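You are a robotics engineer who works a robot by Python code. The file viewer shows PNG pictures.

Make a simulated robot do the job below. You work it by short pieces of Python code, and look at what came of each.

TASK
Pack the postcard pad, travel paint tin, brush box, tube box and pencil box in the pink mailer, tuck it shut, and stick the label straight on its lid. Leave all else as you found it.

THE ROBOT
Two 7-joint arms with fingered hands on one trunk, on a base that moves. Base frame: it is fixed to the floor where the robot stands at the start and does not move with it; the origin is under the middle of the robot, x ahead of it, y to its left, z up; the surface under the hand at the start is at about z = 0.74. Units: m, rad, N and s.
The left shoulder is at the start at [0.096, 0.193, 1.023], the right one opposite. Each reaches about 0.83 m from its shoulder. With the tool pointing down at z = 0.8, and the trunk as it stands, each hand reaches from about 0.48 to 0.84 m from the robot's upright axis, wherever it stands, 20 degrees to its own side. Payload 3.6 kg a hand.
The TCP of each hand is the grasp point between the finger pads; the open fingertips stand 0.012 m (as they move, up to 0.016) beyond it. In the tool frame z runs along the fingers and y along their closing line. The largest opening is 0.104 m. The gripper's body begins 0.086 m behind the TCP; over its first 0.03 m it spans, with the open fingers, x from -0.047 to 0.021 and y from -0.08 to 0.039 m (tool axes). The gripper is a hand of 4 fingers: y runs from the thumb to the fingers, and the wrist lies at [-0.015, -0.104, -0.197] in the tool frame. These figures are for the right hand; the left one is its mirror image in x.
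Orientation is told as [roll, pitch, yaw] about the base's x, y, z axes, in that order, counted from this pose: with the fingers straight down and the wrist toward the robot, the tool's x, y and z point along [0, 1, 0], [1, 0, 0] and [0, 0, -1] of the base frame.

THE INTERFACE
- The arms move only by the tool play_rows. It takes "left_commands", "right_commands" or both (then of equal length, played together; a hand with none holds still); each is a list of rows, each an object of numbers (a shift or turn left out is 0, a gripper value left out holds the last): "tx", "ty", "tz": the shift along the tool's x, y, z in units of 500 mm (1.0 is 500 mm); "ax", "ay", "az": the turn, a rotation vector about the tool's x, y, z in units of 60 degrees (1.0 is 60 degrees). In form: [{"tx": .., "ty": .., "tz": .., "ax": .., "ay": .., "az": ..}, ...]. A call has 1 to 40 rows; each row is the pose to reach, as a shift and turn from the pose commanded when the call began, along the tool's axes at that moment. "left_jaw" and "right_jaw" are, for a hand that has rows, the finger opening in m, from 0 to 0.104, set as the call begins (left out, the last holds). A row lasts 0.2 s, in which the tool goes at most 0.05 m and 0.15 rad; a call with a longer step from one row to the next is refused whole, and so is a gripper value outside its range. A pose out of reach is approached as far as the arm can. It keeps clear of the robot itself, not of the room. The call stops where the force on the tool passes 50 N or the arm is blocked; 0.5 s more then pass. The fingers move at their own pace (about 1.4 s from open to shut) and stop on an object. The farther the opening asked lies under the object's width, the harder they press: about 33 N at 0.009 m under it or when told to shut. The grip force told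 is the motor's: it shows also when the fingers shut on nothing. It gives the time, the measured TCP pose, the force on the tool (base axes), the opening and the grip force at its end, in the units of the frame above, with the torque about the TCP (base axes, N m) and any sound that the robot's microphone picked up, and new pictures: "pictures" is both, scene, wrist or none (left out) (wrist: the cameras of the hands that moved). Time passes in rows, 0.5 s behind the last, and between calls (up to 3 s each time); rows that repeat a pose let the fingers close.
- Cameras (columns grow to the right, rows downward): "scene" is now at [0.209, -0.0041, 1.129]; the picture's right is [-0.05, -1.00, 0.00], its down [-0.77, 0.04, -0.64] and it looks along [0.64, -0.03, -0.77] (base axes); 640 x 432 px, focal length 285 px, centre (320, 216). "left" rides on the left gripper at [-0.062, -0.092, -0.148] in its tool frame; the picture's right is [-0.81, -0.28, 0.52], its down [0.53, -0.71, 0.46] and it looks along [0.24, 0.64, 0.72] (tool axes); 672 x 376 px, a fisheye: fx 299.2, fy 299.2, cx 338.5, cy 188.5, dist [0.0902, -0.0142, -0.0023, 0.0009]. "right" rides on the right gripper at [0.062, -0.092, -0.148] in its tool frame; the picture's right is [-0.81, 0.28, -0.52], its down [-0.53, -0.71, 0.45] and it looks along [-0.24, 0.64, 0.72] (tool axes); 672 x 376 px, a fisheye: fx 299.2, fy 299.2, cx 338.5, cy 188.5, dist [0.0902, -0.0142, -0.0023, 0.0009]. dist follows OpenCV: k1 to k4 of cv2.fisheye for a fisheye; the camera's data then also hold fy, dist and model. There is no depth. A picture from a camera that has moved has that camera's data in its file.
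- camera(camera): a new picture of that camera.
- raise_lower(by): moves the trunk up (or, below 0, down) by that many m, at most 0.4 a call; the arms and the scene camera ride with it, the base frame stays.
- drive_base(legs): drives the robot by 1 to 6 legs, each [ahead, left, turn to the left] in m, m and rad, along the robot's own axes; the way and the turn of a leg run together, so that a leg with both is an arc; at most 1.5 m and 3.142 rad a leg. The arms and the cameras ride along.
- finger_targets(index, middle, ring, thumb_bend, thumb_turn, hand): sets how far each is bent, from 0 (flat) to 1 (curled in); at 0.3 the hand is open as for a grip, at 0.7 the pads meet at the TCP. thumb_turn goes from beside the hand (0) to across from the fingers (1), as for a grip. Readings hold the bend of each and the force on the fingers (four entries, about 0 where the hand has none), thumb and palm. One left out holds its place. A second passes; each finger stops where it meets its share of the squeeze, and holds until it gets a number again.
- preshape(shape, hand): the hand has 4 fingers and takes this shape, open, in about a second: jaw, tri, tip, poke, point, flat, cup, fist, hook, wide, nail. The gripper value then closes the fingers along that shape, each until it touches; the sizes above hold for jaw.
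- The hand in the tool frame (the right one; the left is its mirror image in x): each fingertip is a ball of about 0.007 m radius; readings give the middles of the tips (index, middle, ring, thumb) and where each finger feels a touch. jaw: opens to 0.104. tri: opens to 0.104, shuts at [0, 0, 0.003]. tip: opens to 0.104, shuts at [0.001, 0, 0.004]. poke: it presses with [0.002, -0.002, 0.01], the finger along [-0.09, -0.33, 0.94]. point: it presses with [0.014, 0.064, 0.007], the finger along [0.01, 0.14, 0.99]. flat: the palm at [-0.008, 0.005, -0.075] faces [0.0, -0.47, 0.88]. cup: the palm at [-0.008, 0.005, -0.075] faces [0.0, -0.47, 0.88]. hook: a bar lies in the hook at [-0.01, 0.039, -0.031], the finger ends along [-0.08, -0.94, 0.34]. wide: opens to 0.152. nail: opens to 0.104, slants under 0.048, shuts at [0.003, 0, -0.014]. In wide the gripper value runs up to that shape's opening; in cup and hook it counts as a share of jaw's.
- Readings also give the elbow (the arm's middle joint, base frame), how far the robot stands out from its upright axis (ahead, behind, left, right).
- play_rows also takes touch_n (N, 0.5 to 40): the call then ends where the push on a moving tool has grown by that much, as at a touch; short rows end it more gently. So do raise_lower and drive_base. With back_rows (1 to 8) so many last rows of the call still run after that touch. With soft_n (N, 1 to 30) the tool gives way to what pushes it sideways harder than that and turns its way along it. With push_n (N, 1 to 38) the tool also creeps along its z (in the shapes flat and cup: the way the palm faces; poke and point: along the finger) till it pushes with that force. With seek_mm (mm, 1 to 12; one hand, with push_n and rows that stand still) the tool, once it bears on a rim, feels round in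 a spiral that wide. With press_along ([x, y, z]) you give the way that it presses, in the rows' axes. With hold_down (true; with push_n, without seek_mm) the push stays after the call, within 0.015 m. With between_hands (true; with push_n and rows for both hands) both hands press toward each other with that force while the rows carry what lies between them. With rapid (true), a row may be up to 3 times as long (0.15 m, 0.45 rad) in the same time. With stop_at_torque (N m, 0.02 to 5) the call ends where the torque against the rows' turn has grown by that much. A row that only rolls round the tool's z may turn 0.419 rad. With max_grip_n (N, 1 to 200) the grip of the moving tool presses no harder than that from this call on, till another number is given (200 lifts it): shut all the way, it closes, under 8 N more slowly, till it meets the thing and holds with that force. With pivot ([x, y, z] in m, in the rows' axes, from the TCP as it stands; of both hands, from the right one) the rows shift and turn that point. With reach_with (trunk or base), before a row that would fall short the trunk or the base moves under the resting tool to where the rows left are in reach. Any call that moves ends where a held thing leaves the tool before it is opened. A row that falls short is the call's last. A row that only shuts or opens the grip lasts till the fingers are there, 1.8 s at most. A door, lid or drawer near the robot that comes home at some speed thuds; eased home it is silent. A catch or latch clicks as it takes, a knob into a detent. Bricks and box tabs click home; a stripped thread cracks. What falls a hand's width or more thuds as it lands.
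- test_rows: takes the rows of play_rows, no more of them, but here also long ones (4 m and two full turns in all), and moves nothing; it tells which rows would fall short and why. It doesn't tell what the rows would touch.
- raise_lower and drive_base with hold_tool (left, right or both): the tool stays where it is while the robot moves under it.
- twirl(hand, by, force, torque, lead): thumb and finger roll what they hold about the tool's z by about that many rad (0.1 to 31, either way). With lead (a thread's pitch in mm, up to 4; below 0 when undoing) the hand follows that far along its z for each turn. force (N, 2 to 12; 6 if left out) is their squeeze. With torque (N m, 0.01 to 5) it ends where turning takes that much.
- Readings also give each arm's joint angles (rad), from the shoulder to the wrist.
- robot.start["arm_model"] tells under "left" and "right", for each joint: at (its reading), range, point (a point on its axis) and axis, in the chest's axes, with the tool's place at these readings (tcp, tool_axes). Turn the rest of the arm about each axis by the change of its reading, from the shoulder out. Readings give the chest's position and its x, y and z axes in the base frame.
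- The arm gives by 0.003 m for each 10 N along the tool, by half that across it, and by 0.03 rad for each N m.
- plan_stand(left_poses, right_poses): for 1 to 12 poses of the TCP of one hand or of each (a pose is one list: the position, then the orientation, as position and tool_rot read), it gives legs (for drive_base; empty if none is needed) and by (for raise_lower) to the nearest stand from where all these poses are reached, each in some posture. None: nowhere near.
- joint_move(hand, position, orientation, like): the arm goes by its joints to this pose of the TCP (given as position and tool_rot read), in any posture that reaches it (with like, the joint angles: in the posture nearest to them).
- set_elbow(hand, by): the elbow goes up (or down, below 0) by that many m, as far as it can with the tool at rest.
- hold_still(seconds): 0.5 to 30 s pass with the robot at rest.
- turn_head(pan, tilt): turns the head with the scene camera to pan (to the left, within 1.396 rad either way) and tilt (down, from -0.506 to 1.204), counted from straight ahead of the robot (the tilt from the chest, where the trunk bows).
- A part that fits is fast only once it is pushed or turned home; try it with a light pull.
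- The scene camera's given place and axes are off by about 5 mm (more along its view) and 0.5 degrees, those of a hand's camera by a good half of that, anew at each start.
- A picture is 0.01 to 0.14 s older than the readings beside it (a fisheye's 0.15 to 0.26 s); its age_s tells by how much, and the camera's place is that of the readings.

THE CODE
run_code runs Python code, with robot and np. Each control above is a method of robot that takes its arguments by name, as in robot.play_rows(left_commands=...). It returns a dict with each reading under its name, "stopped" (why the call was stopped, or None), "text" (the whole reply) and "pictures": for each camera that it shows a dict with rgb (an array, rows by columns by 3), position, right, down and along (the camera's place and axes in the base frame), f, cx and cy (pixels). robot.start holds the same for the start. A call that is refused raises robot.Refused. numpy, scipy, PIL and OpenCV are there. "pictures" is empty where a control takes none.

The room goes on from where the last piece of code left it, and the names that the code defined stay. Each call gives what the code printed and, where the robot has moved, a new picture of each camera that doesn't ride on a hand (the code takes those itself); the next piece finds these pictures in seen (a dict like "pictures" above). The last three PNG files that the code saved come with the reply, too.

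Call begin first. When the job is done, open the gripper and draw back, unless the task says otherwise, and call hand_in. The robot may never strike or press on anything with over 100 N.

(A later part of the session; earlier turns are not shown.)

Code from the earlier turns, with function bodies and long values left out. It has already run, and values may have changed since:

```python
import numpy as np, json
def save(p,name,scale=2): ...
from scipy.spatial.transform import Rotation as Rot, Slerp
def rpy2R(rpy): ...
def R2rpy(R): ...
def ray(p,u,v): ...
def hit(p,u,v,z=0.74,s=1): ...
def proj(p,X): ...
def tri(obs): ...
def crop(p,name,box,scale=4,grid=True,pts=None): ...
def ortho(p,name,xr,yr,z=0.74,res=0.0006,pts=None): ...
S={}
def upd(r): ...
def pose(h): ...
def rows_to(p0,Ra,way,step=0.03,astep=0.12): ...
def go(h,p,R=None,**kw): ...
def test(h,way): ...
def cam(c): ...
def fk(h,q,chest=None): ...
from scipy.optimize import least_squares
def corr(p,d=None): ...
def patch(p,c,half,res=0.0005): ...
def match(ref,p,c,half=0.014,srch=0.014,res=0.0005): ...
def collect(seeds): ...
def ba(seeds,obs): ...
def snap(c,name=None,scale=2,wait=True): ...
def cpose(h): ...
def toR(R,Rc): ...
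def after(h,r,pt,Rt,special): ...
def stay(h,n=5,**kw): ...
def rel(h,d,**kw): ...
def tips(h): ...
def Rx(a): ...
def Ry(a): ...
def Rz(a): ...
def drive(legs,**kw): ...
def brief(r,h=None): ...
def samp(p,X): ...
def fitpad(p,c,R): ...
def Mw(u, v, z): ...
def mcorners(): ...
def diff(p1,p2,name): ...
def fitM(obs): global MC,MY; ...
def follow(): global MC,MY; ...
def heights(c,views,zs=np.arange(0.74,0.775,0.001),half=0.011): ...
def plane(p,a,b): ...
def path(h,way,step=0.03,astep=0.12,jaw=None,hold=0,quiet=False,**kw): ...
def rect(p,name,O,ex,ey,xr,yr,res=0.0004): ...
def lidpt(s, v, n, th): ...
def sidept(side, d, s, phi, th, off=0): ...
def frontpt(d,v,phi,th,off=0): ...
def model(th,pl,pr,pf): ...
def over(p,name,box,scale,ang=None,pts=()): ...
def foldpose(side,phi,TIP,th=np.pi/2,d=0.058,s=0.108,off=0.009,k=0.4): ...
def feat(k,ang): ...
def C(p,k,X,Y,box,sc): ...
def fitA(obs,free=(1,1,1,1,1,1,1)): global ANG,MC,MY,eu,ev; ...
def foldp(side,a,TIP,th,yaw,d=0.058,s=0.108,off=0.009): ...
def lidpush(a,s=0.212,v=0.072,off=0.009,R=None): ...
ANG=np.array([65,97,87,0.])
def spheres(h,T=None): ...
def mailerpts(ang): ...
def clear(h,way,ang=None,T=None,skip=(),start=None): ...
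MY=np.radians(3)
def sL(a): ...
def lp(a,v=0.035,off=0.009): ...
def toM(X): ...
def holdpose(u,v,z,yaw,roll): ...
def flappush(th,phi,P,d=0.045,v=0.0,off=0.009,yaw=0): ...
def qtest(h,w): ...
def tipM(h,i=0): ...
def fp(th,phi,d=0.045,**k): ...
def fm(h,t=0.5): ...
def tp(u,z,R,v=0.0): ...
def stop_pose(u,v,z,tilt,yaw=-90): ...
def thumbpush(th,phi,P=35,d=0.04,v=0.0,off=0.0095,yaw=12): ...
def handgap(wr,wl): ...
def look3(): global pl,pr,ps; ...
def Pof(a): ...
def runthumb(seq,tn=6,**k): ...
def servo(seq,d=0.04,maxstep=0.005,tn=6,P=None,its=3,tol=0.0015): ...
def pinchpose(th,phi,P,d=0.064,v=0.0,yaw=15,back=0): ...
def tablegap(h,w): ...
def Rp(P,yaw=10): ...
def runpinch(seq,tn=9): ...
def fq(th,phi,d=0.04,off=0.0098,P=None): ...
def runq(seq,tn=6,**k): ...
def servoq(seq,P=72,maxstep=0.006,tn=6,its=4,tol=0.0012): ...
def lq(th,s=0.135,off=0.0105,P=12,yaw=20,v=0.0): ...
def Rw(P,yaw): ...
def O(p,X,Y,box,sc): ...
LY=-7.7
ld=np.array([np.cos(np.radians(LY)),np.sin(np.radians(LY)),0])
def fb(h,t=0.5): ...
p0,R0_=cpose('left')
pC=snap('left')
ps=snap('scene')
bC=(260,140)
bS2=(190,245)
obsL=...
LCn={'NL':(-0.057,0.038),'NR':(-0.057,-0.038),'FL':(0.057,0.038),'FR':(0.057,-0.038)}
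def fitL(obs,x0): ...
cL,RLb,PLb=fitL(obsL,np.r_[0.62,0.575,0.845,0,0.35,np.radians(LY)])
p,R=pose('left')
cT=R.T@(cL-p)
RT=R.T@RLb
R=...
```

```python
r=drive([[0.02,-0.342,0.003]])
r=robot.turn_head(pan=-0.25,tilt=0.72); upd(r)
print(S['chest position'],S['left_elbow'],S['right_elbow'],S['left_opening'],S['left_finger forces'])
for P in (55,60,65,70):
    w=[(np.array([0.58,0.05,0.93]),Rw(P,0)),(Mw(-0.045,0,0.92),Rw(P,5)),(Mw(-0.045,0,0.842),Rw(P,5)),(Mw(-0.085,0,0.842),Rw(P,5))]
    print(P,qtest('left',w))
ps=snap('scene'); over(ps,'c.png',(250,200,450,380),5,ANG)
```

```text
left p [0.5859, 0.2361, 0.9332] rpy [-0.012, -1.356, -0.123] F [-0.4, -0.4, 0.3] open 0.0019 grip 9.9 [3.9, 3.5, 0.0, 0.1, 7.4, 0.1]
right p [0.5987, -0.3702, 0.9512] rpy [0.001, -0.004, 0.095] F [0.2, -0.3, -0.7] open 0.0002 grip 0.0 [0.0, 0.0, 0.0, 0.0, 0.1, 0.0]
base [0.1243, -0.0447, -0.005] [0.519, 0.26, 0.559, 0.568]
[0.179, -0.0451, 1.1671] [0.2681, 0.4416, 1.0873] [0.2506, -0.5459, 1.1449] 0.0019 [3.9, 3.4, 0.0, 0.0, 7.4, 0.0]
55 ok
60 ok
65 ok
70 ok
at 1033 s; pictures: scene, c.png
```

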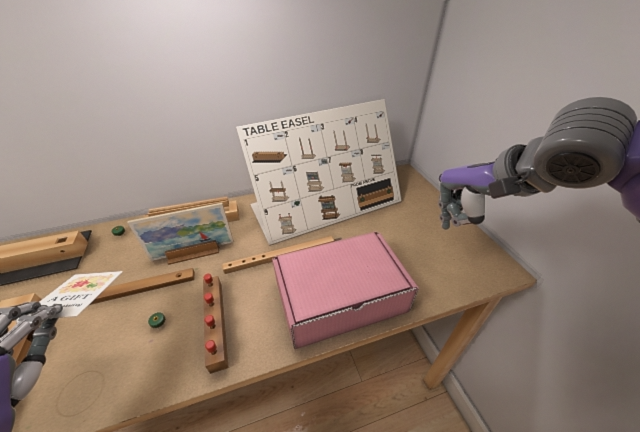

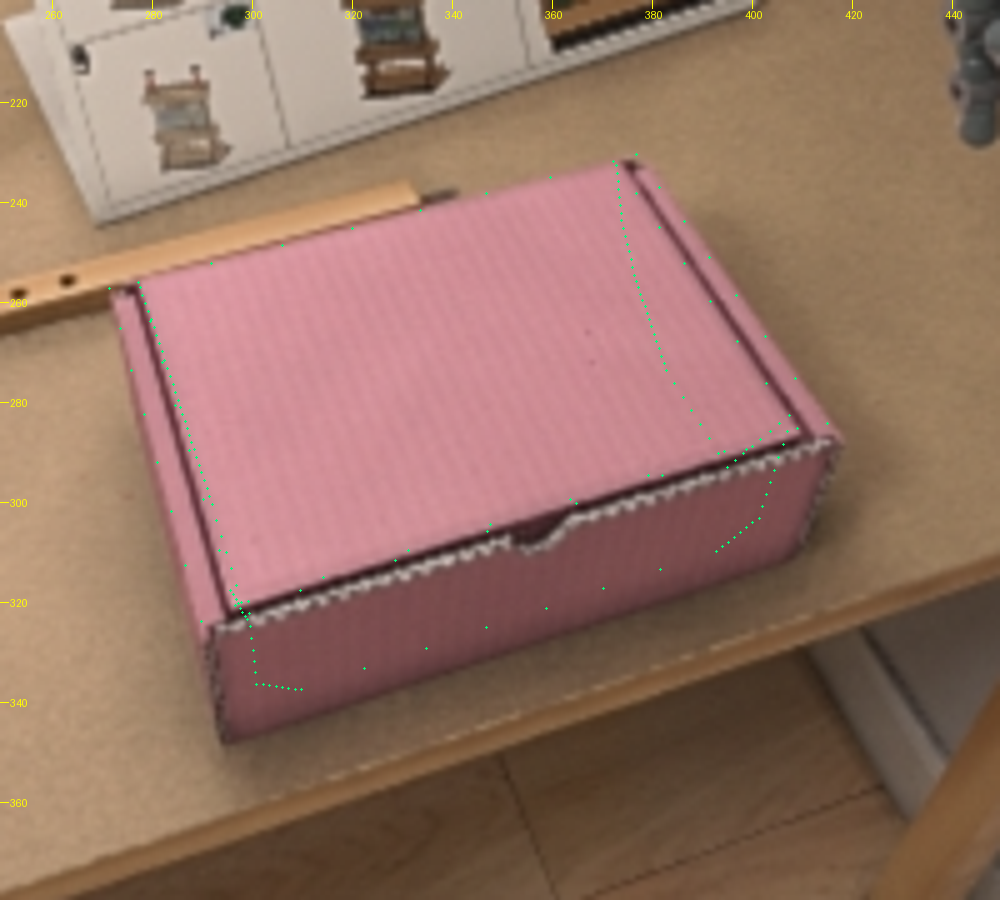

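```python
bs=(250,200)
Q={k:hit(ps,*O(ps,X,Y,bs,5)[1:],z) for k,(X,Y,z) in dict(BL=(138,283,0.824),BR=(618,160,0.824),FL=(233,613,0.822),FR=(803,434,0.822)).items()}
for a,b in (('BR','BL'),('FR','FL'),('FL','BL'),('FR','BR')):
    d=Q[b]-Q[a]; print(a,b,np.linalg.norm(d).round(4),np.degrees(np.arctan2(d[1],d[0])).round(1))
print('lid centre',np.mean(list(Q.values()),0))
obs=[C(ps,'BLt',110,293,bs,5),C(ps,'BRt',645,162,bs,5),C(ps,'FLt',205,628,bs,5),C(ps,'FRt',843,440,bs,5),C(ps,'FLb',222,747,bs,5),C(ps,'FRb',800,556,bs,5)]
fitA(obs,free=(1,1,1,0,0,0,0))
print(toM(np.mean(list(Q.values()),0)))
def labpose(alpha,lift=0.0,uf=0.059,v=0.0,dyaw=0.0,cT_=None,RT_=None):
    c_,R_=(cT if cT_ is None else cT_),(RT if RT_ is None else RT_)
    Rl=Rz(MY+np.radians(dyaw))@Ry(np.radians(alpha)); c=Mw(uf,v,0.8235+lift)-Rl@np.array([0.057,0,0])
    R=Rl@R_.T; return c-R@c_,R
w=[(np.array([0.58,0.05,0.935]),Rw(72,0)),labpose(30,0.035),labpose(30,0.015)]
print([(x[0].round(3),np.degrees(R2rpy(x[1])).round(1)) for x in w]); q=qtest('left',w); print(q)
if q=='ok':
    path('left',w,step=0.02,hold=1)
    ps=snap('scene'); pl=snap('left'); crop(ps,'c.png',(260,210,430,370),6); crop(pl,'a.png',(240,140,560,376),3.4)
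```

```text
BR BL 0.2255 94.8
FR FL 0.226 94.6
FL BL 0.1563 4.3
FR BR 0.1572 4.5
lid centre [ 0.6413 -0.196   0.823 ]
mailer [ 0.6363 -0.197 ] 4.1 lid,L,R,F [ 0.  97.2 88.  90. ] res [ 1.2  0.5  0.5  0.4  0.1  1.  -0.9 -0.3 -0.  -0.8 -0.8 -0.1]
[0.005  0.0007 0.823 ]
[(array([0.58 , 0.05 , 0.935]), array([  0., -72.,   0.])), (array([ 0.605, -0.197,  0.91 ]), array([ -6.3, -66.8,  13.1])), (array([ 0.605, -0.197,  0.89 ]), array([ -6.3, -66.8,  13.1]))]
ok
left p [0.6045, -0.1977, 0.8902] rpy [-0.112, -1.168, 0.227] F [1.1, 0.5, 0.5] open 0.0015 grip 9.6 [4.1, 3.6, 0.0, 0.0, 7.9, 0.1]
at 1039 s; pictures: scene, c.png, a.png
```

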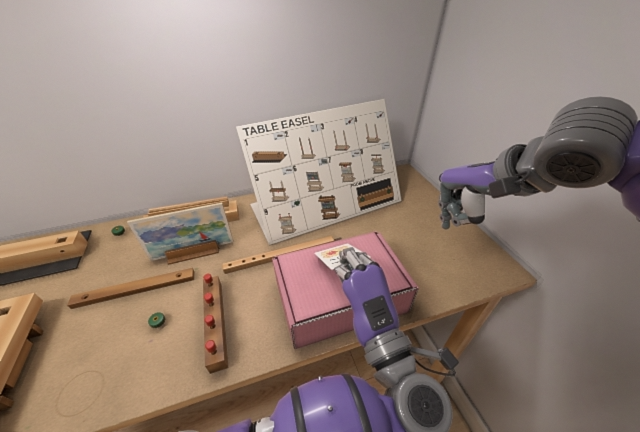

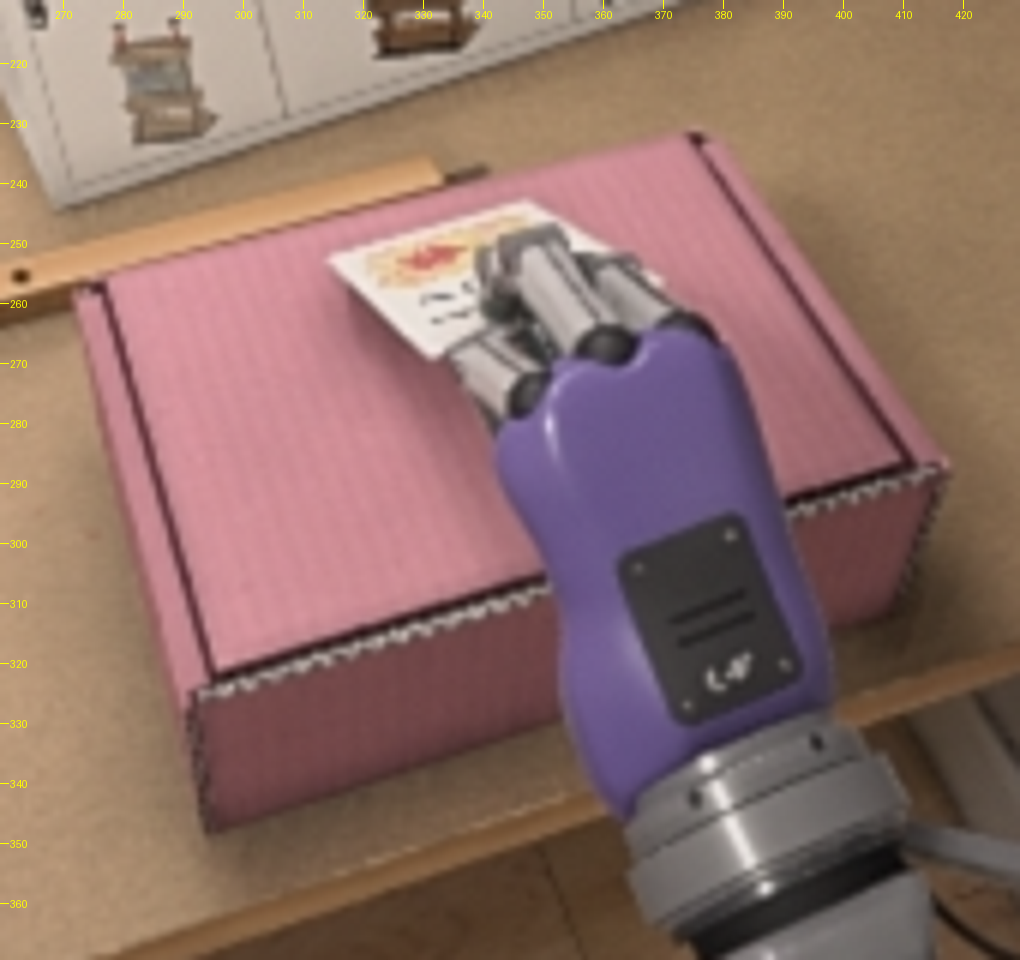

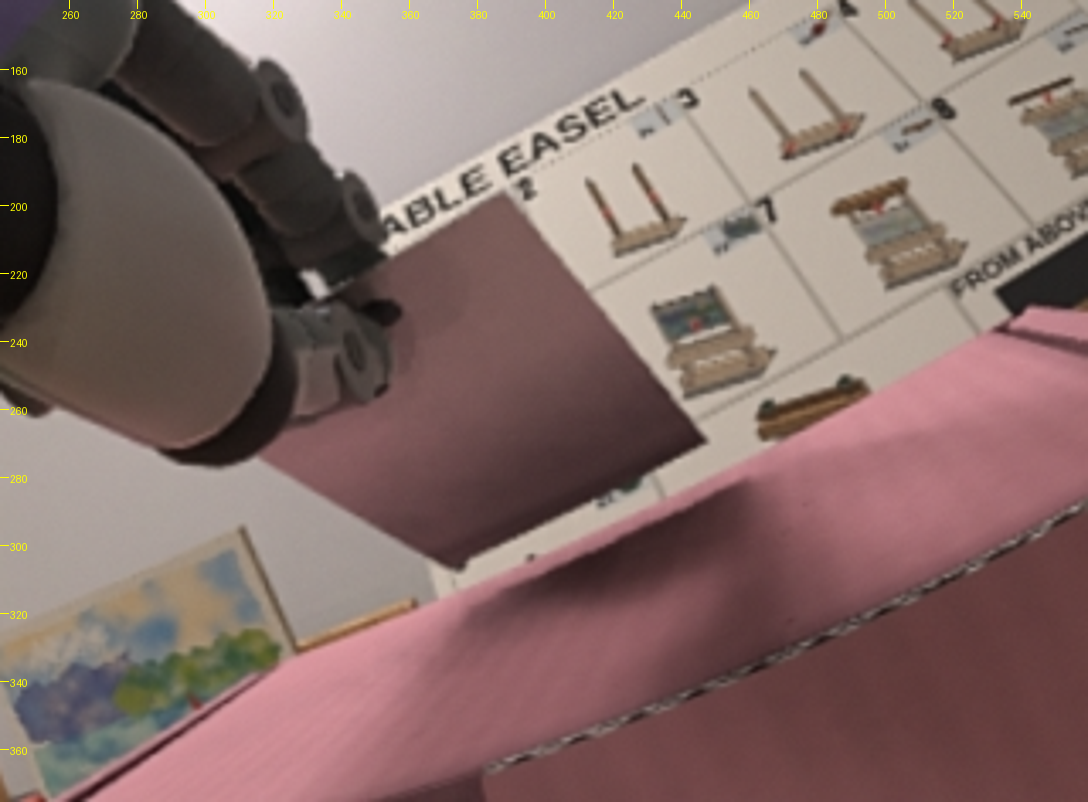

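```python
r=robot.preshape(shape='tip',hand='right'); upd(r); stay('right',5,jaw=0.036)
print(S['right_fingertips'])
RR=rpy2R((0,0,MY+np.pi/2))
w=[(np.array([0.68,-0.36,0.95]),rpy2R((0,0,0.9))),(Mw(0.085,-0.07,0.92),RR)]
q=qtest('right',w); print(q,[handgap(x,cpose('left')) for x in w])
if q=='ok':
    path('right',w,step=0.025,hold=1)
    ps=snap('scene'); pr=snap('right'); pl=snap('left',wait=False); crop(ps,'c.png',(260,210,430,370),6); crop(pl,'a.png',(240,140,560,376),3.4); crop(pr,'b.png',(60,40,380,340),3.3)
```

```text
right p [0.5987, -0.3695, 0.9503] rpy [0.001, -0.004, 0.095] F [-0.1, -0.4, 0.6] open 0.0343 grip 0.1 [0.0, 0.0, 0.1, 0.1, 0.1, 0.0]
[[-0.0003, 0.0257, 0.0037], [-0.0085, -0.0045, -0.0476], [-0.0253, -0.007, -0.0551], [0.0004, -0.0249, 0.0027]]
ok [(np.float64(0.151), 'tip0', 'tip0'), (np.float64(0.101), 'f0', 'tip0')]
right p [0.7261, -0.2619, 0.9209] rpy [0.003, -0.001, 1.646] F [0.4, -0.5, 0.2] open 0.0343 grip 0.1 [0.0, 0.0, 0.0, 0.0, 0.0, 0.1]
at 1046 s; pictures: scene, c.png, a.png, b.png
```

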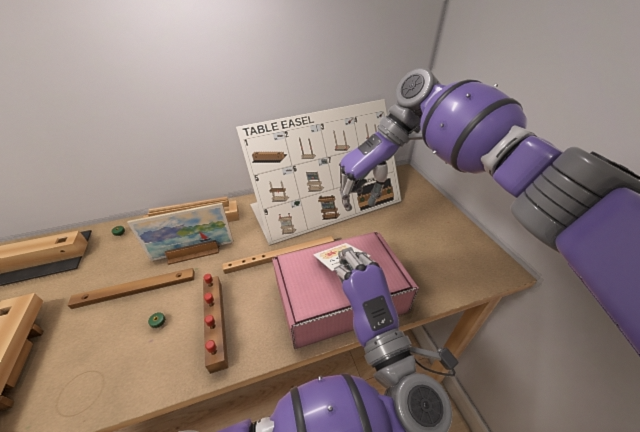

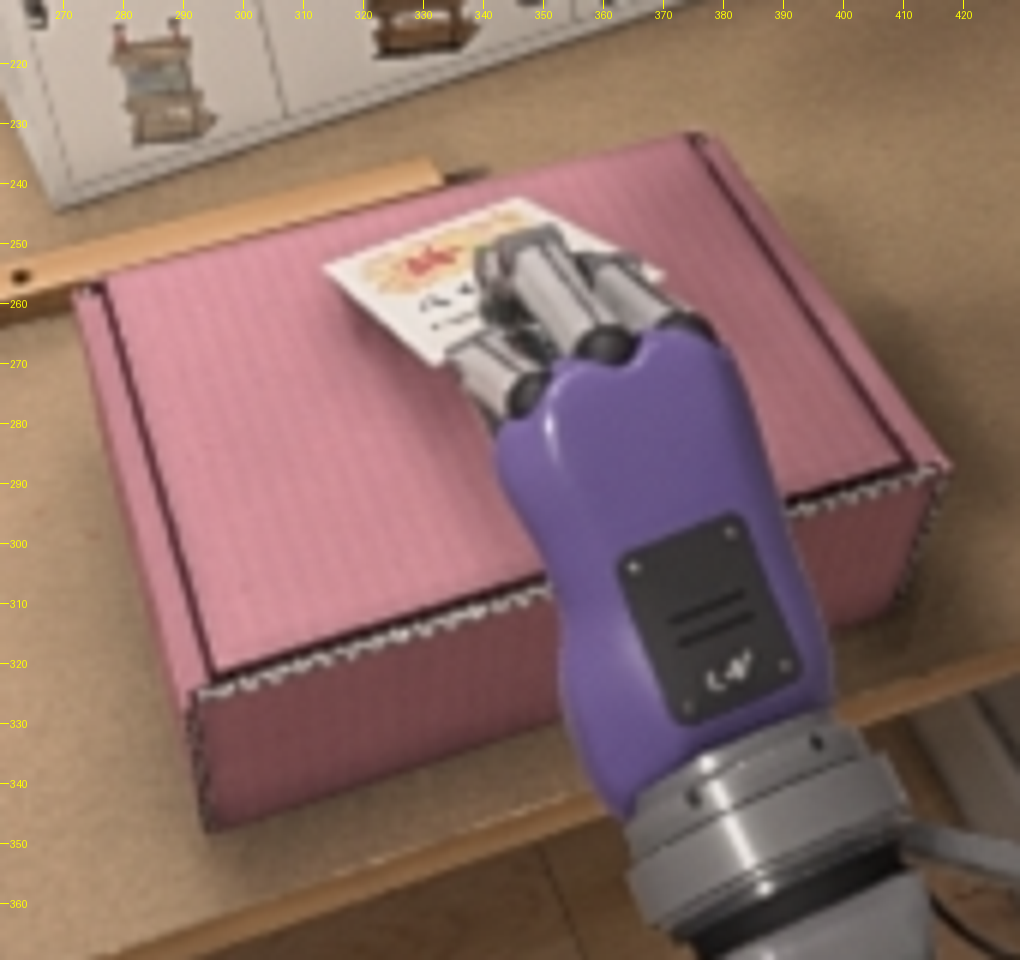

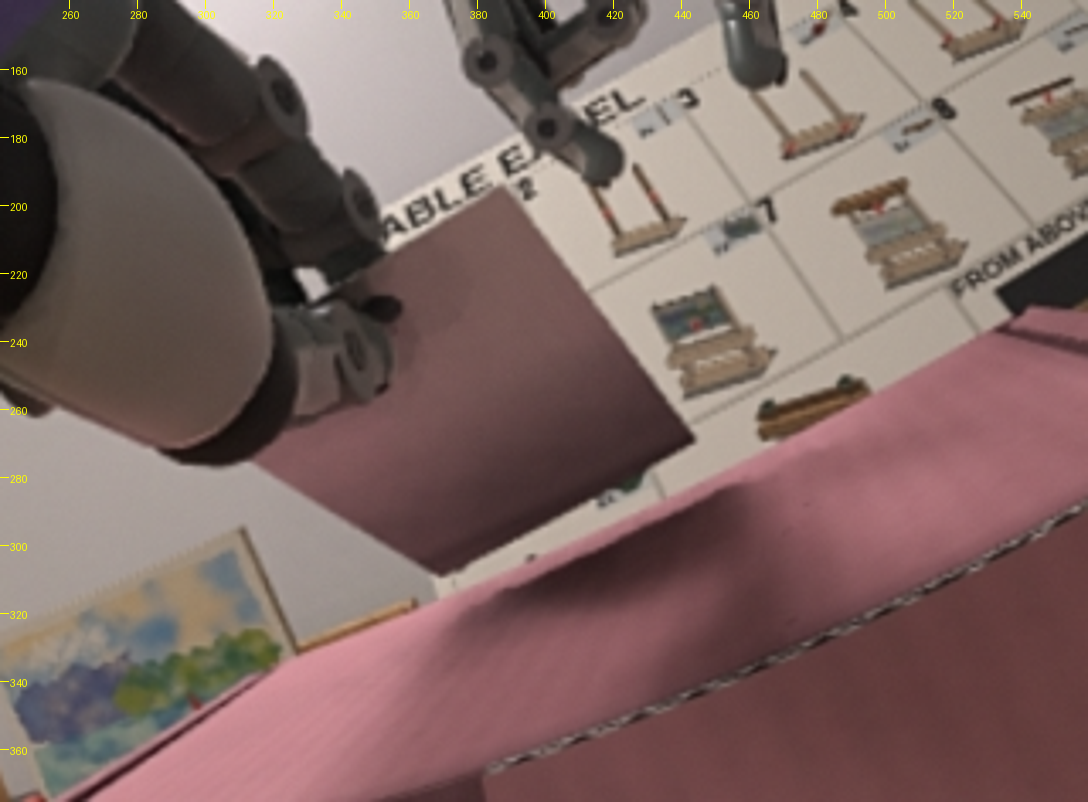

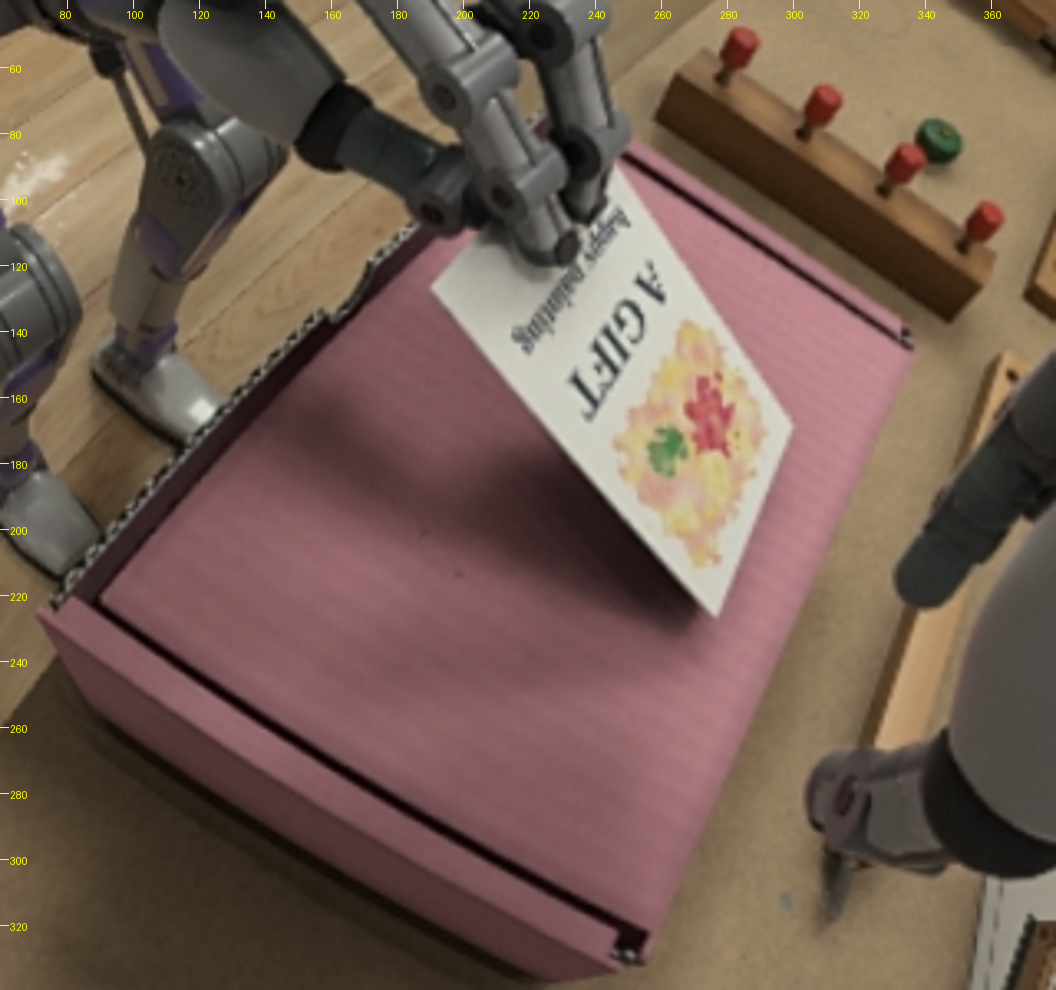

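```python
from scipy.ndimage import map_coordinates, gaussian_filter
bS3=(260,210); bl=(240,140); br=(60,40)
obsL=[(pl,'NR')+O(pl,503,184,bl,3.4)[1:],(pl,'FR')+O(pl,696,438,bl,3.4)[1:],(pl,'FL')+O(pl,441,577,bl,3.4)[1:],
      (ps,'FL')+O(ps,320,266,bS3,6)[1:],(ps,'FR')+O(ps,521,196,bS3,6)[1:],(ps,'NR')+O(ps,667,274,bS3,6)[1:],
      (pr,'NR')+O(pr,429,288,br,3.3)[1:],(pr,'FR')+O(pr,717,618,br,3.3)[1:],(pr,'FL')+O(pr,795,426,br,3.3)[1:]]
cL,RLb,PLb=fitL(obsL,np.r_[Mw(0.01,0,0.865),0,0.52,MY])
Qr={k:hit(pr,*O(pr,X,Y,br,3.3)[1:],z) for k,(X,Y,z) in dict(BL=(913,352,0.8235),BR=(650,932,0.8235),FR=(100,600,0.8215)).items()}
for a,b in (('BR','BL'),('FR','BR')):
    d=Qr[b]-Qr[a]; print(a,b,np.linalg.norm(d).round(4),np.degrees(np.arctan2(d[1],d[0])).round(1))
print({k:toM(v) for k,v in Qr.items()})
def pink(p):
    a=np.asarray(p['rgb']).astype(float); return gaussian_filter((a[...,0]-a[...,1])/(a.sum(2)+20),0.6)
def edgefit(views,c,Rl,rng=6,its=3,quiet=False,edges=(('NR','FR',0.03,0.97),('FR','FL',0.04,0.96),('FL','NL',0.03,0.75),('NR','NL',0.04,0.2))):
    x=np.r_[c,Rot.from_matrix(Rl).as_euler('xyz')]; ims=[pink(p) for p in views]
    def pts(x): R=Rot.from_euler('xyz',x[3:]).as_matrix(); return {k:x[:3]+R@np.array([a,b,0]) for k,(a,b) in LCn.items()},R
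    for it in range(its):
        P,_=pts(x); M=[]
        for p,im in zip(views,ims):
            cc=proj(p,x[:3])
            for a,b,t0,t1 in edges:
                for t in np.linspace(t0,t1,max(4,int(22*(t1-t0)))):
                    X=P[a]*(1-t)+P[b]*t; q0=proj(p,X); d=proj(p,X+0.01*(P[b]-P[a]))-q0; n=np.array([-d[1],d[0]])/np.linalg.norm(d)
                    if n@(q0-cc)<0: n=-n
                    r_=(rng if it==0 else 2.5)*(0.5 if p['cam']=='scene' else 1); s=np.arange(-r_-1,r_+1.01,0.25); Qp=q0+s[:,None]*n
                    f=map_coordinates(im,[Qp[:,1],Qp[:,0]],order=1,mode='nearest'); g=f[8:]-f[:-8]; i=g.argmax()
                    if g[i]>0.04 and f[i]<0.05 and 0<i<len(g)-1: M.append((p,a,b,t,Qp[i+4],n))
        def res(y): P,_=pts(y); return np.array([(proj(p,P[a]*(1-t)+P[b]*t)-q)@n for p,a,b,t,q,n in M])
        o=least_squares(res,x,loss='soft_l1',f_scale=0.4); x=o.x
    P,R=pts(x); far=(P['FL']+P['FR'])/2
    if not quiet: print('n',len(M),'rms %.2f'%np.sqrt(np.mean(o.fun**2)),'far',toM(far).round(4),'roll,tilt,dyaw',(np.degrees(x[3:])-[0,0,np.degrees(MY)]).round(1))
    return x[:3],R,P
c1,R1,P1=edgefit([pr],cL,RLb); c1,R1,P1=edgefit([pr,ps],cL,RLb)
for i in range(3):
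    pr=snap('right'); ps=snap('scene'); c1,R1,P1=edgefit([pr,ps],c1,R1,rng=8)
crop(pr,'b.png',(60,40,380,340),3.3,pts=list(P1.values()))
```

```text
label c [ 0.6471 -0.1926  0.8643] rpy [-3.5 31.7  6.5] res [-0.3 -0.6 -0.3 -0.3 -0.7 -0.4 -0.6  0.3 -1.4  0.4 -1.5  0.9 -0.4  0.5 -0.3  1.  -0.5  0.8]
BR BL 0.2268 94.1
FR BR 0.1541 4.2
{'BL': array([0.0836, 0.1165, 0.8235]), 'BR': array([ 0.0837, -0.1102,  0.8235]), 'FR': array([-0.0703, -0.1105,  0.8215])}
n 58 rms 0.24 far [0.0592 0.0033 0.8374] roll,tilt,dyaw [-2.6 33.2  3.1]
n 92 rms 0.39 far [0.0594 0.0045 0.836 ] roll,tilt,dyaw [-2.5 32.6  2.7]
n 100 rms 0.42 far [0.0595 0.0054 0.8356] roll,tilt,dyaw [-2.4 32.5  2.9]
n 97 rms 0.40 far [0.0594 0.0054 0.8357] roll,tilt,dyaw [-2.5 32.4  2.9]
n 92 rms 0.34 far [0.0594 0.0037 0.8356] roll,tilt,dyaw [-1.5 32.8  2.1]
at 1048 s; pictures: scene, b.png
```

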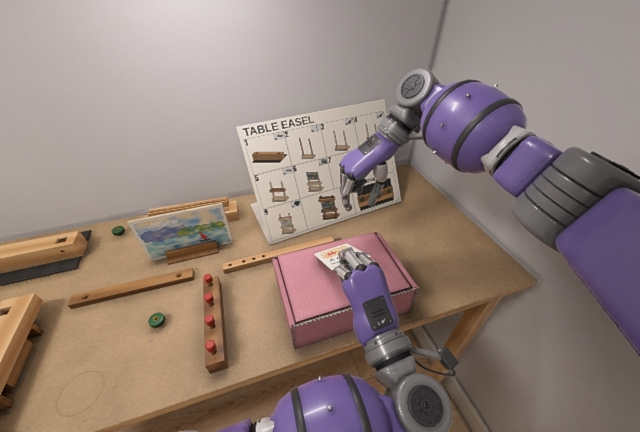

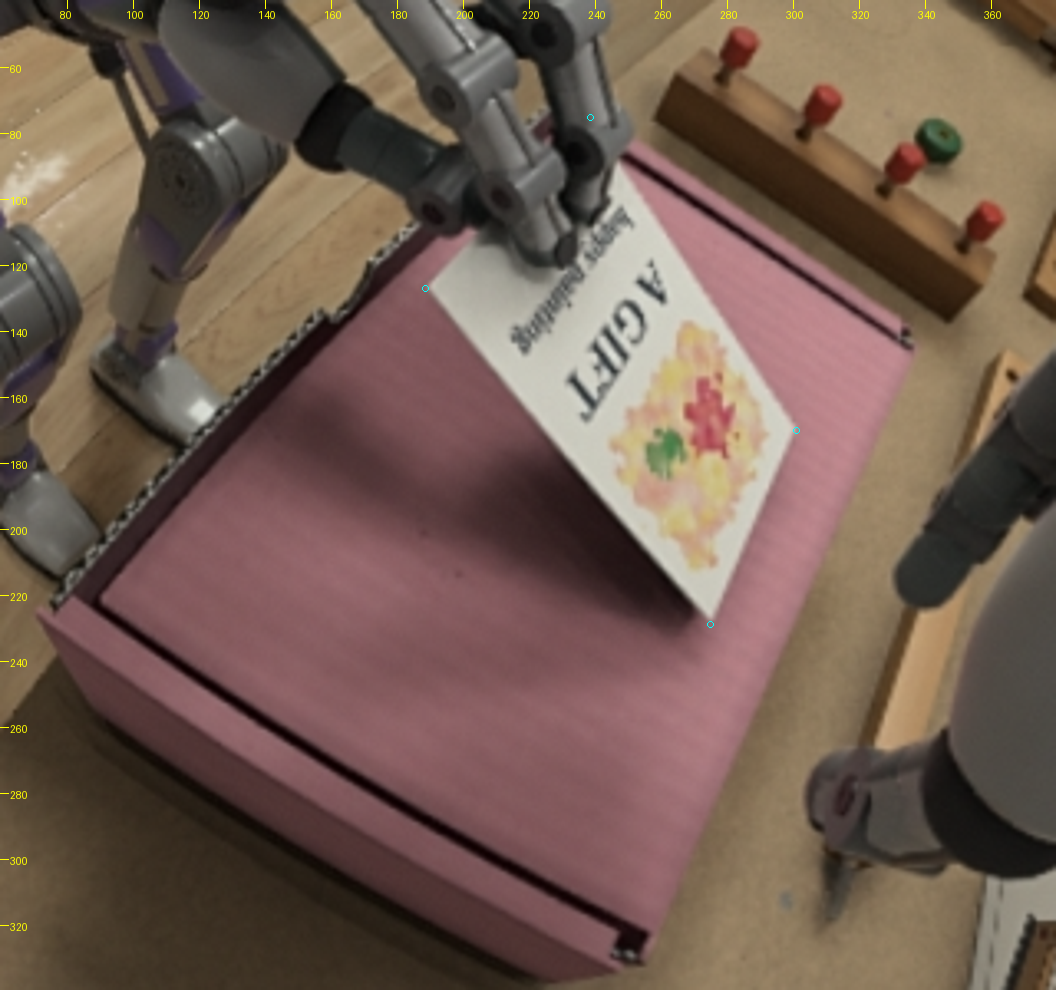

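```python
UF,VF,DY=0.063,0.002,0.2
def meas(n=2,rng=8):
    global c1,R1,P1,pr,ps,cT,RT
    p,R=pose('left'); cs=[];Rs=[]
    c1,R1=p+R@cT,R@RT
    for i in range(n):
        pr=snap('right'); ps=snap('scene'); c1,R1,P1=edgefit([pr,ps],c1,R1,rng=rng); cs.append(c1); Rs.append(R1)
    c1=np.mean(cs,0); R1=Rot.from_matrix(Rs).mean().as_matrix(); p,R=pose('left'); cT=R.T@(c1-p); RT=R.T@R1
p,R=pose('left'); cT=R.T@(c1-p); RT=R.T@R1
meas(2)
w=labpose(31,0.004,UF,VF,DY); print(np.degrees(R2rpy(w[1])).round(1))
path('left',[w],step=0.004,hold=2)
meas(2)
IP=tri([O(pr,433,213,br,3.3)]+[O(pl,356,352,bl,3.4)]) if False else None
for al in (20,16,13,11):
    p,R=cpose('left'); piv=p+R@np.array([0,0.002,0.002]); far=Mw(UF,VF,0.8235); Ln=np.linalg.norm(piv-(c1+0.057*R1[:,0]))
    pv=far-Ln*(Rz(MY)@Ry(np.radians(al))@np.array([1,0,0.])); x=(pv-R@np.array([0,0.002,0.002]),R)
    print(al,Ln.round(4),toM(pv),end=' '); clear('left',[x],start=x)
crop(pr,'b.png',(60,40,380,340),3.3,pts=list(P1.values()))
```

```text
n 96 rms 0.42 far [0.0595 0.0038 0.8355] roll,tilt,dyaw [-1.7 32.6  1.9]
n 96 rms 0.43 far [0.0595 0.0038 0.8355] roll,tilt,dyaw [-1.5 32.7  2. ]
[ -3.1 -68.7   7.3]
left p [0.6043, -0.1961, 0.8797] rpy [-0.061, -1.197, 0.136] F [-0.4, -0.2, -0.1] open 0.0026 grip 9.9 [3.9, 3.4, 0.1, 0.1, 7.3, 0.1]
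n 96 rms 0.41 far [0.0616 0.0025 0.8274] roll,tilt,dyaw [ 0.1 31.1  0.4]
n 95 rms 0.40 far [0.0616 0.0052 0.8267] roll,tilt,dyaw [ 1.6 31.2  1.8]
20 0.1044 [-0.0351  0.002   0.8592] clearance left [(0.0139, 'thumb', 'lid', 1.0)]
16 0.1044 [-0.0374  0.002   0.8523] clearance left [(0.0077, 'thumb', 'lid', 0.0)]
13 0.1044 [-0.0387  0.002   0.847 ] clearance left [(0.0028, 'thumb', 'lid', 0.0)]
11 0.1044 [-0.0395  0.002   0.8434] clearance left [(-0.0003, 'thumb', 'lid', 0.0)]
at 1051 s; pictures: scene, b.png
```

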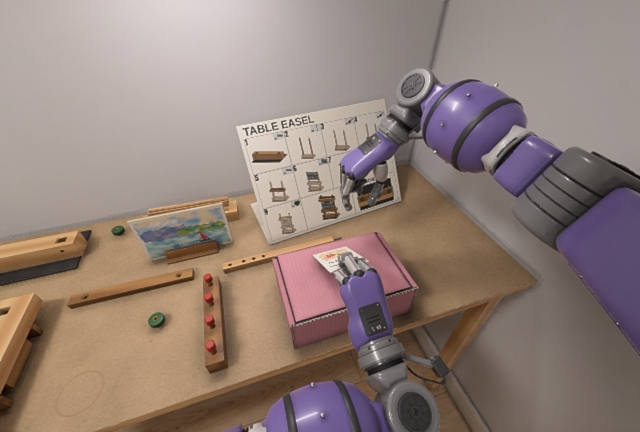

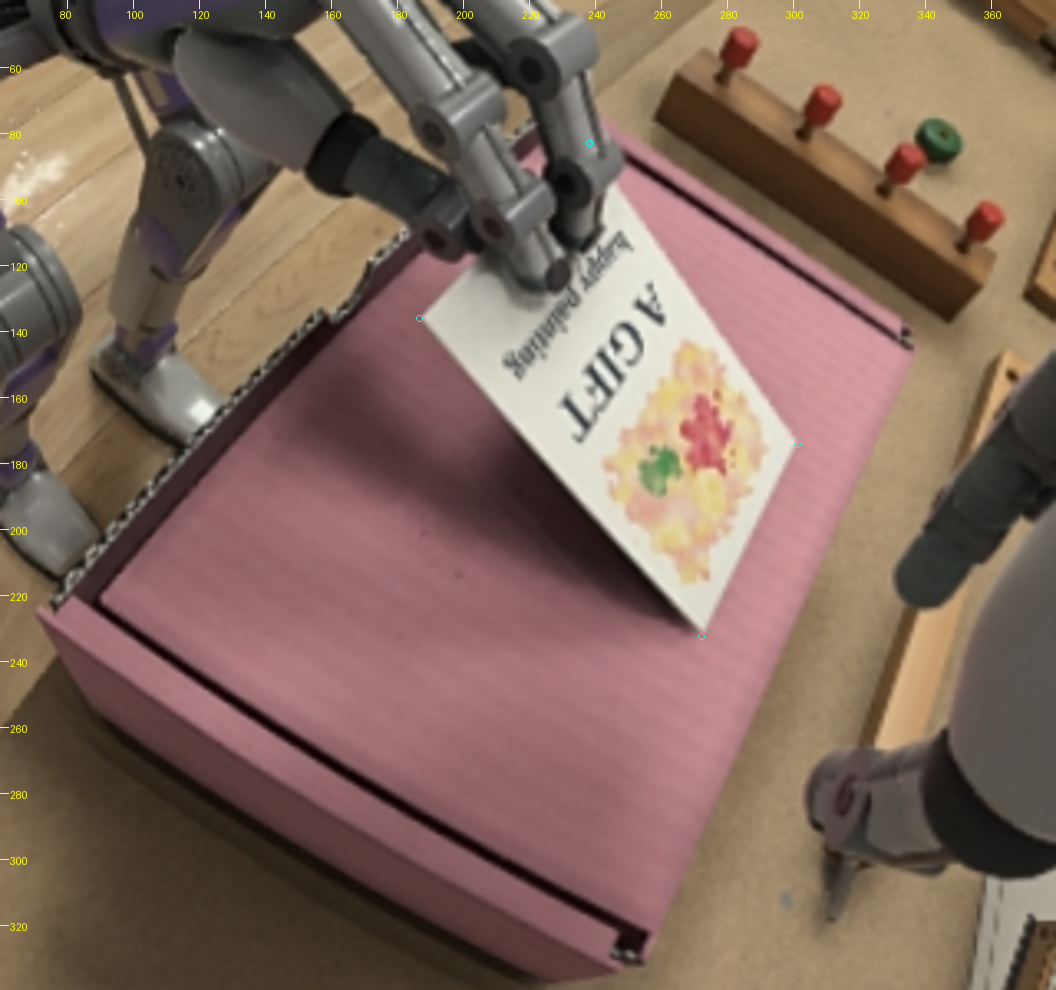

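```python
PV=np.array([0,0.002,0.002])
p,Rh=cpose('left'); piv=toM(p+Rh@PV); print(piv)
Ln=0.1044; VP=piv[1]
def arc(al,R=None,du=0,dv=0):
    R=Rh if R is None else R
    return Mw(UF+du-Ln*np.cos(np.radians(al)),VP+dv,0.8235+Ln*np.sin(np.radians(al)))-R@PV,R
def meas2(al,n=2):
    global c1,R1,P1,pr,ps
    R1=Rz(MY)@Ry(np.radians(al)); c1=Mw(UF,VF,0.8235)-0.057*R1[:,0]; out=[]
    for i in range(n):
        pr=snap('right'); ps=snap('scene'); c1,R1,P1=edgefit([pr,ps],c1,R1,rng=9); out.append((toM((P1['FL']+P1['FR'])/2),np.degrees(Rot.from_matrix(R1).as_euler('xyz')[2]-MY)))
    return out
r=path('left',[arc(31),arc(28),arc(24)],step=0.003,hold=1,touch_n=3)
meas2(24); print(fb('left'))
crop(pr,'b.png',(60,40,380,340),3.3,pts=list(P1.values()))
```

```text
[-0.0279  0.003   0.8808]
left p [0.6013, -0.1973, 0.8651] rpy [-0.063, -1.198, 0.137] F [-0.3, 0.7, -0.6] open 0.0003 grip 9.7 [4.4, 3.2, 0.0, 0.0, 7.5, 0.0]
n 104 rms 0.35 far [0.0635 0.0031 0.8261] roll,tilt,dyaw [ 1.6 23.3  0.9]
n 105 rms 0.36 far [0.0635 0.0031 0.826 ] roll,tilt,dyaw [ 1.6 23.4  0.9]
[-0.   0.3  0.1]
at 1055 s; pictures: scene, b.png
```

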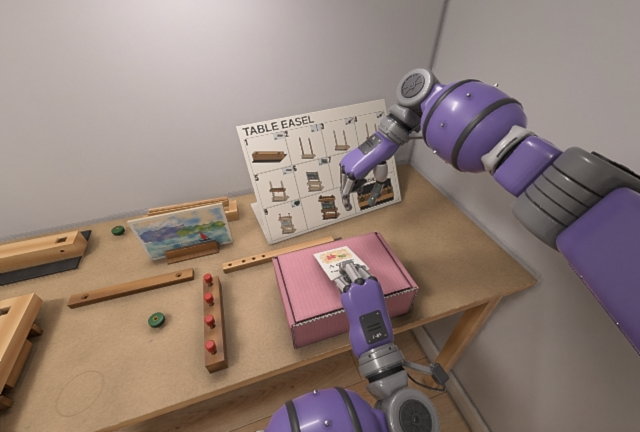

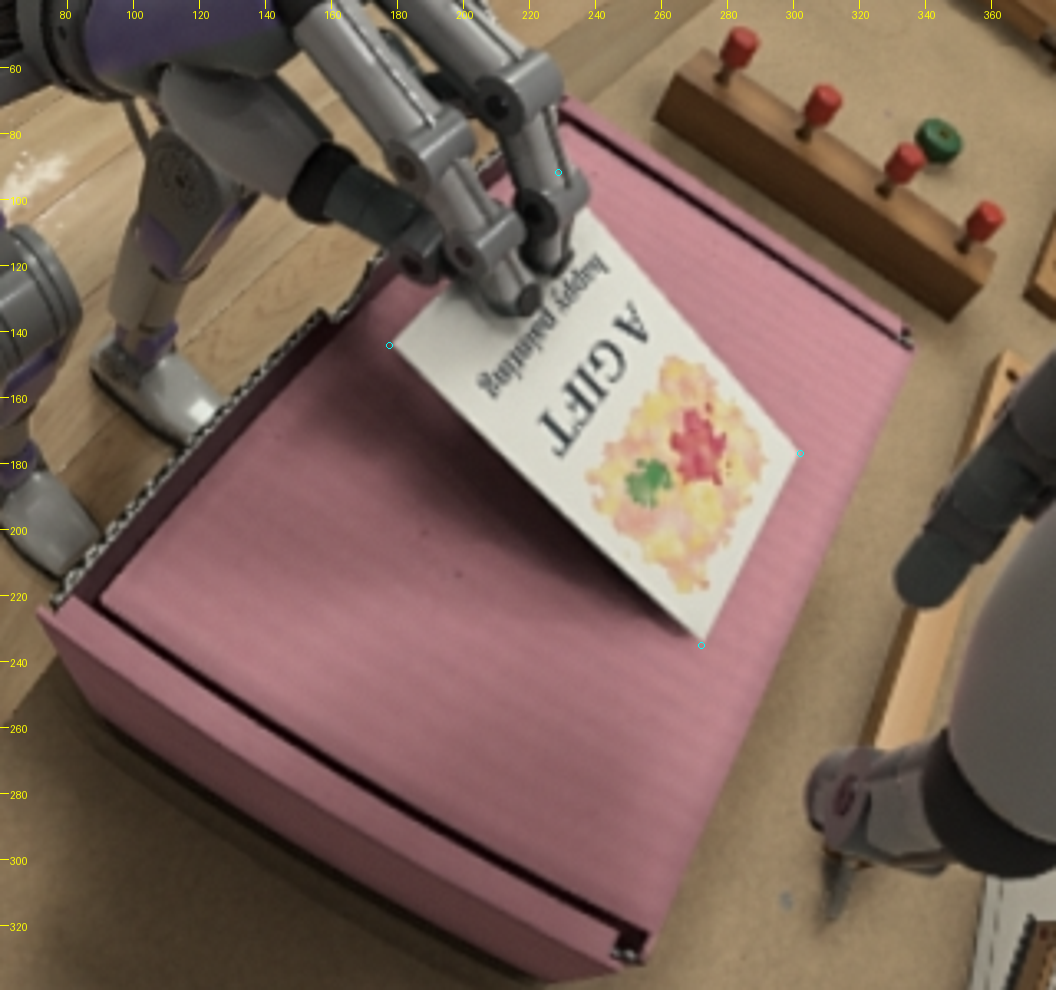

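```python
Rh2=Rh@Rx(np.radians(3.5))
print(np.degrees(R2rpy(Rh2)).round(1))
x=arc(13,Rh2); clear('left',[x],start=x)
r=path('left',[arc(20),arc(16,Rh2),arc(13,Rh2)],step=0.003,hold=1,touch_n=2.5)
meas2(13); print(fb('left'),S['left_touch'],S['left_finger forces'])
crop(pr,'b.png',(60,40,380,340),3.3,pts=list(P1.values())); pl=snap('left'); crop(pl,'a.png',(240,140,560,376),3.4)
```

```text
[ -2.8 -65.2   7. ]
clearance left [(0.0055, 'thumb', 'lid', 0.0)]
left p [0.595, -0.1966, 0.8459] rpy [-0.044, -1.14, 0.113] F [-0.6, 0.2, 0.4] open 0.0019 grip 10.6 [5.2, 2.9, 0.0, 0.0, 7.8, 0.0]
n 110 rms 0.38 far [0.0637 0.002  0.8264] roll,tilt,dyaw [ 1.6 12.2  0.3]
n 111 rms 0.39 far [0.0638 0.0021 0.8262] roll,tilt,dyaw [ 1.6 12.3  0.4]
[0.4 0.  0.7] [[-0.0087, 0.0026, 0.0052], [0.0092, 0.0031, 0.0042], None, [-0.0001, 0.0016, -0.0007]] [5.2, 3.0, 0.0, 0.0, 7.7, 0.0]
at 1059 s; pictures: scene, b.png, a.png
```

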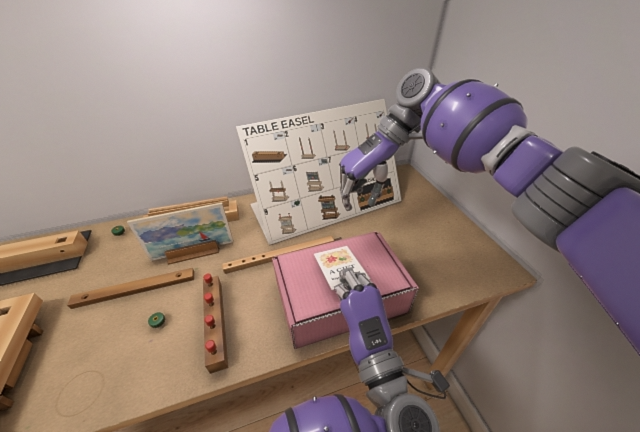

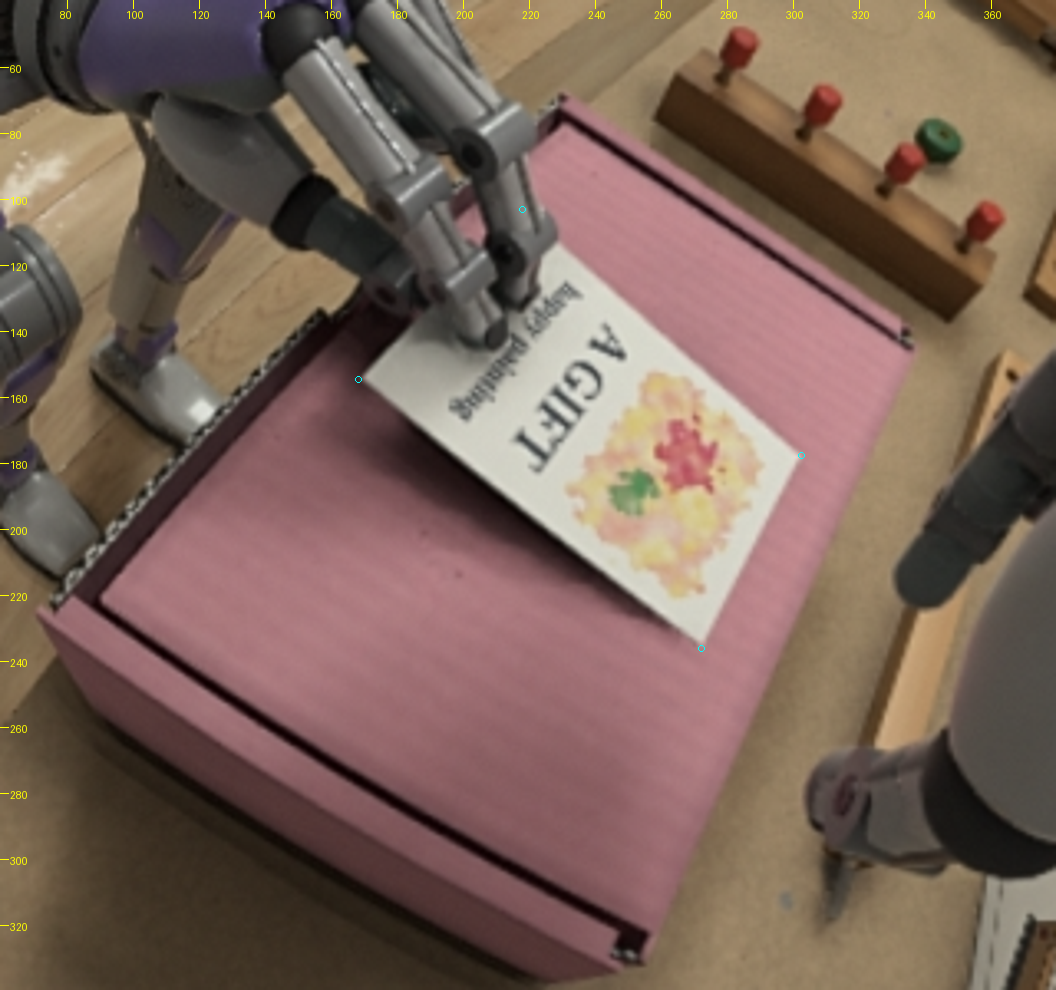

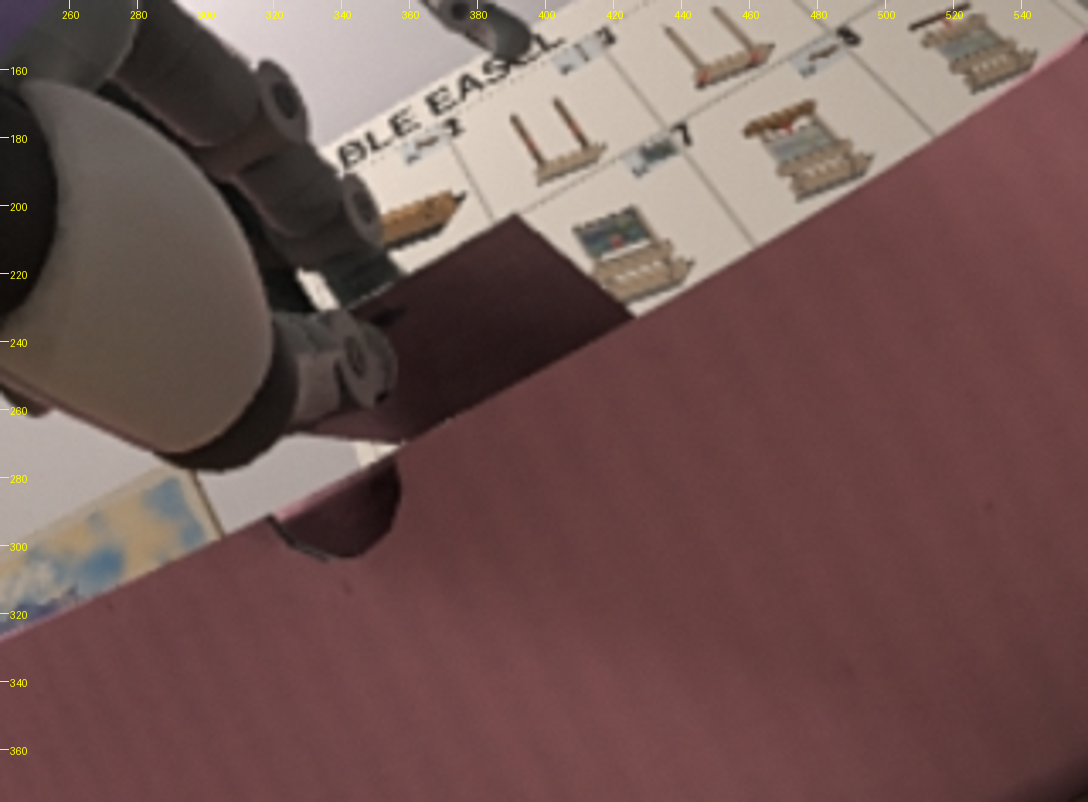

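```python
r=path('left',[arc(11.3,Rh2)],step=0.0015,hold=1,touch_n=2.5)
meas2(11,1)
Tm=(np.array(S['right_fingertips'][0])+np.array(S['right_fingertips'][3]))/2; print(S['right_fingertips'])
def pinpose(z,u=0.055,v=0.002): return Mw(u,v,z)-RR@Tm,RR
w=[pinpose(0.88),pinpose(0.842)]
print(qtest('right',w+[pinpose(0.83)]),[handgap(x,cpose('left')) for x in w])
path('right',w,step=0.012,hold=2)
print(tipM('right',0),tipM('right',3))
pr=snap('right'); ps=snap('scene'); crop(pr,'b.png',(120,60,440,340),3.3,pts=list(P1.values())); crop(ps,'c.png',(290,210,400,300),9)
```

```text
left p [0.5947, -0.1969, 0.8434] rpy [-0.044, -1.14, 0.114] F [0.2, 0.1, 0.2] open 0.0018 grip 9.5 [5.7, 3.0, 0.0, 0.0, 7.9, 0.0]
n 109 rms 0.35 far [0.0634 0.0003 0.8263] roll,tilt,dyaw [ 1.7 10.5 -0.9]
[[-0.0003, 0.0257, 0.0037], [-0.0085, -0.0045, -0.0476], [-0.0253, -0.007, -0.0551], [0.0004, -0.0249, 0.0027]]
ok [(np.float64(0.081), 'tip3', 'tip0'), (np.float64(0.074), 'thumb', 'tip0')]
right p [0.6902, -0.1906, 0.8465] rpy [-0.002, 0.0, 1.647] F [-0.3, 1.4, 0.3] open 0.0343 grip 0.0 [0.0, 0.1, 0.1, 0.1, 0.1, 0.0]
[0.0544 0.0282 0.8428] [ 0.0539 -0.0224  0.8438]
at 1065 s; pictures: scene, b.png, c.png
```

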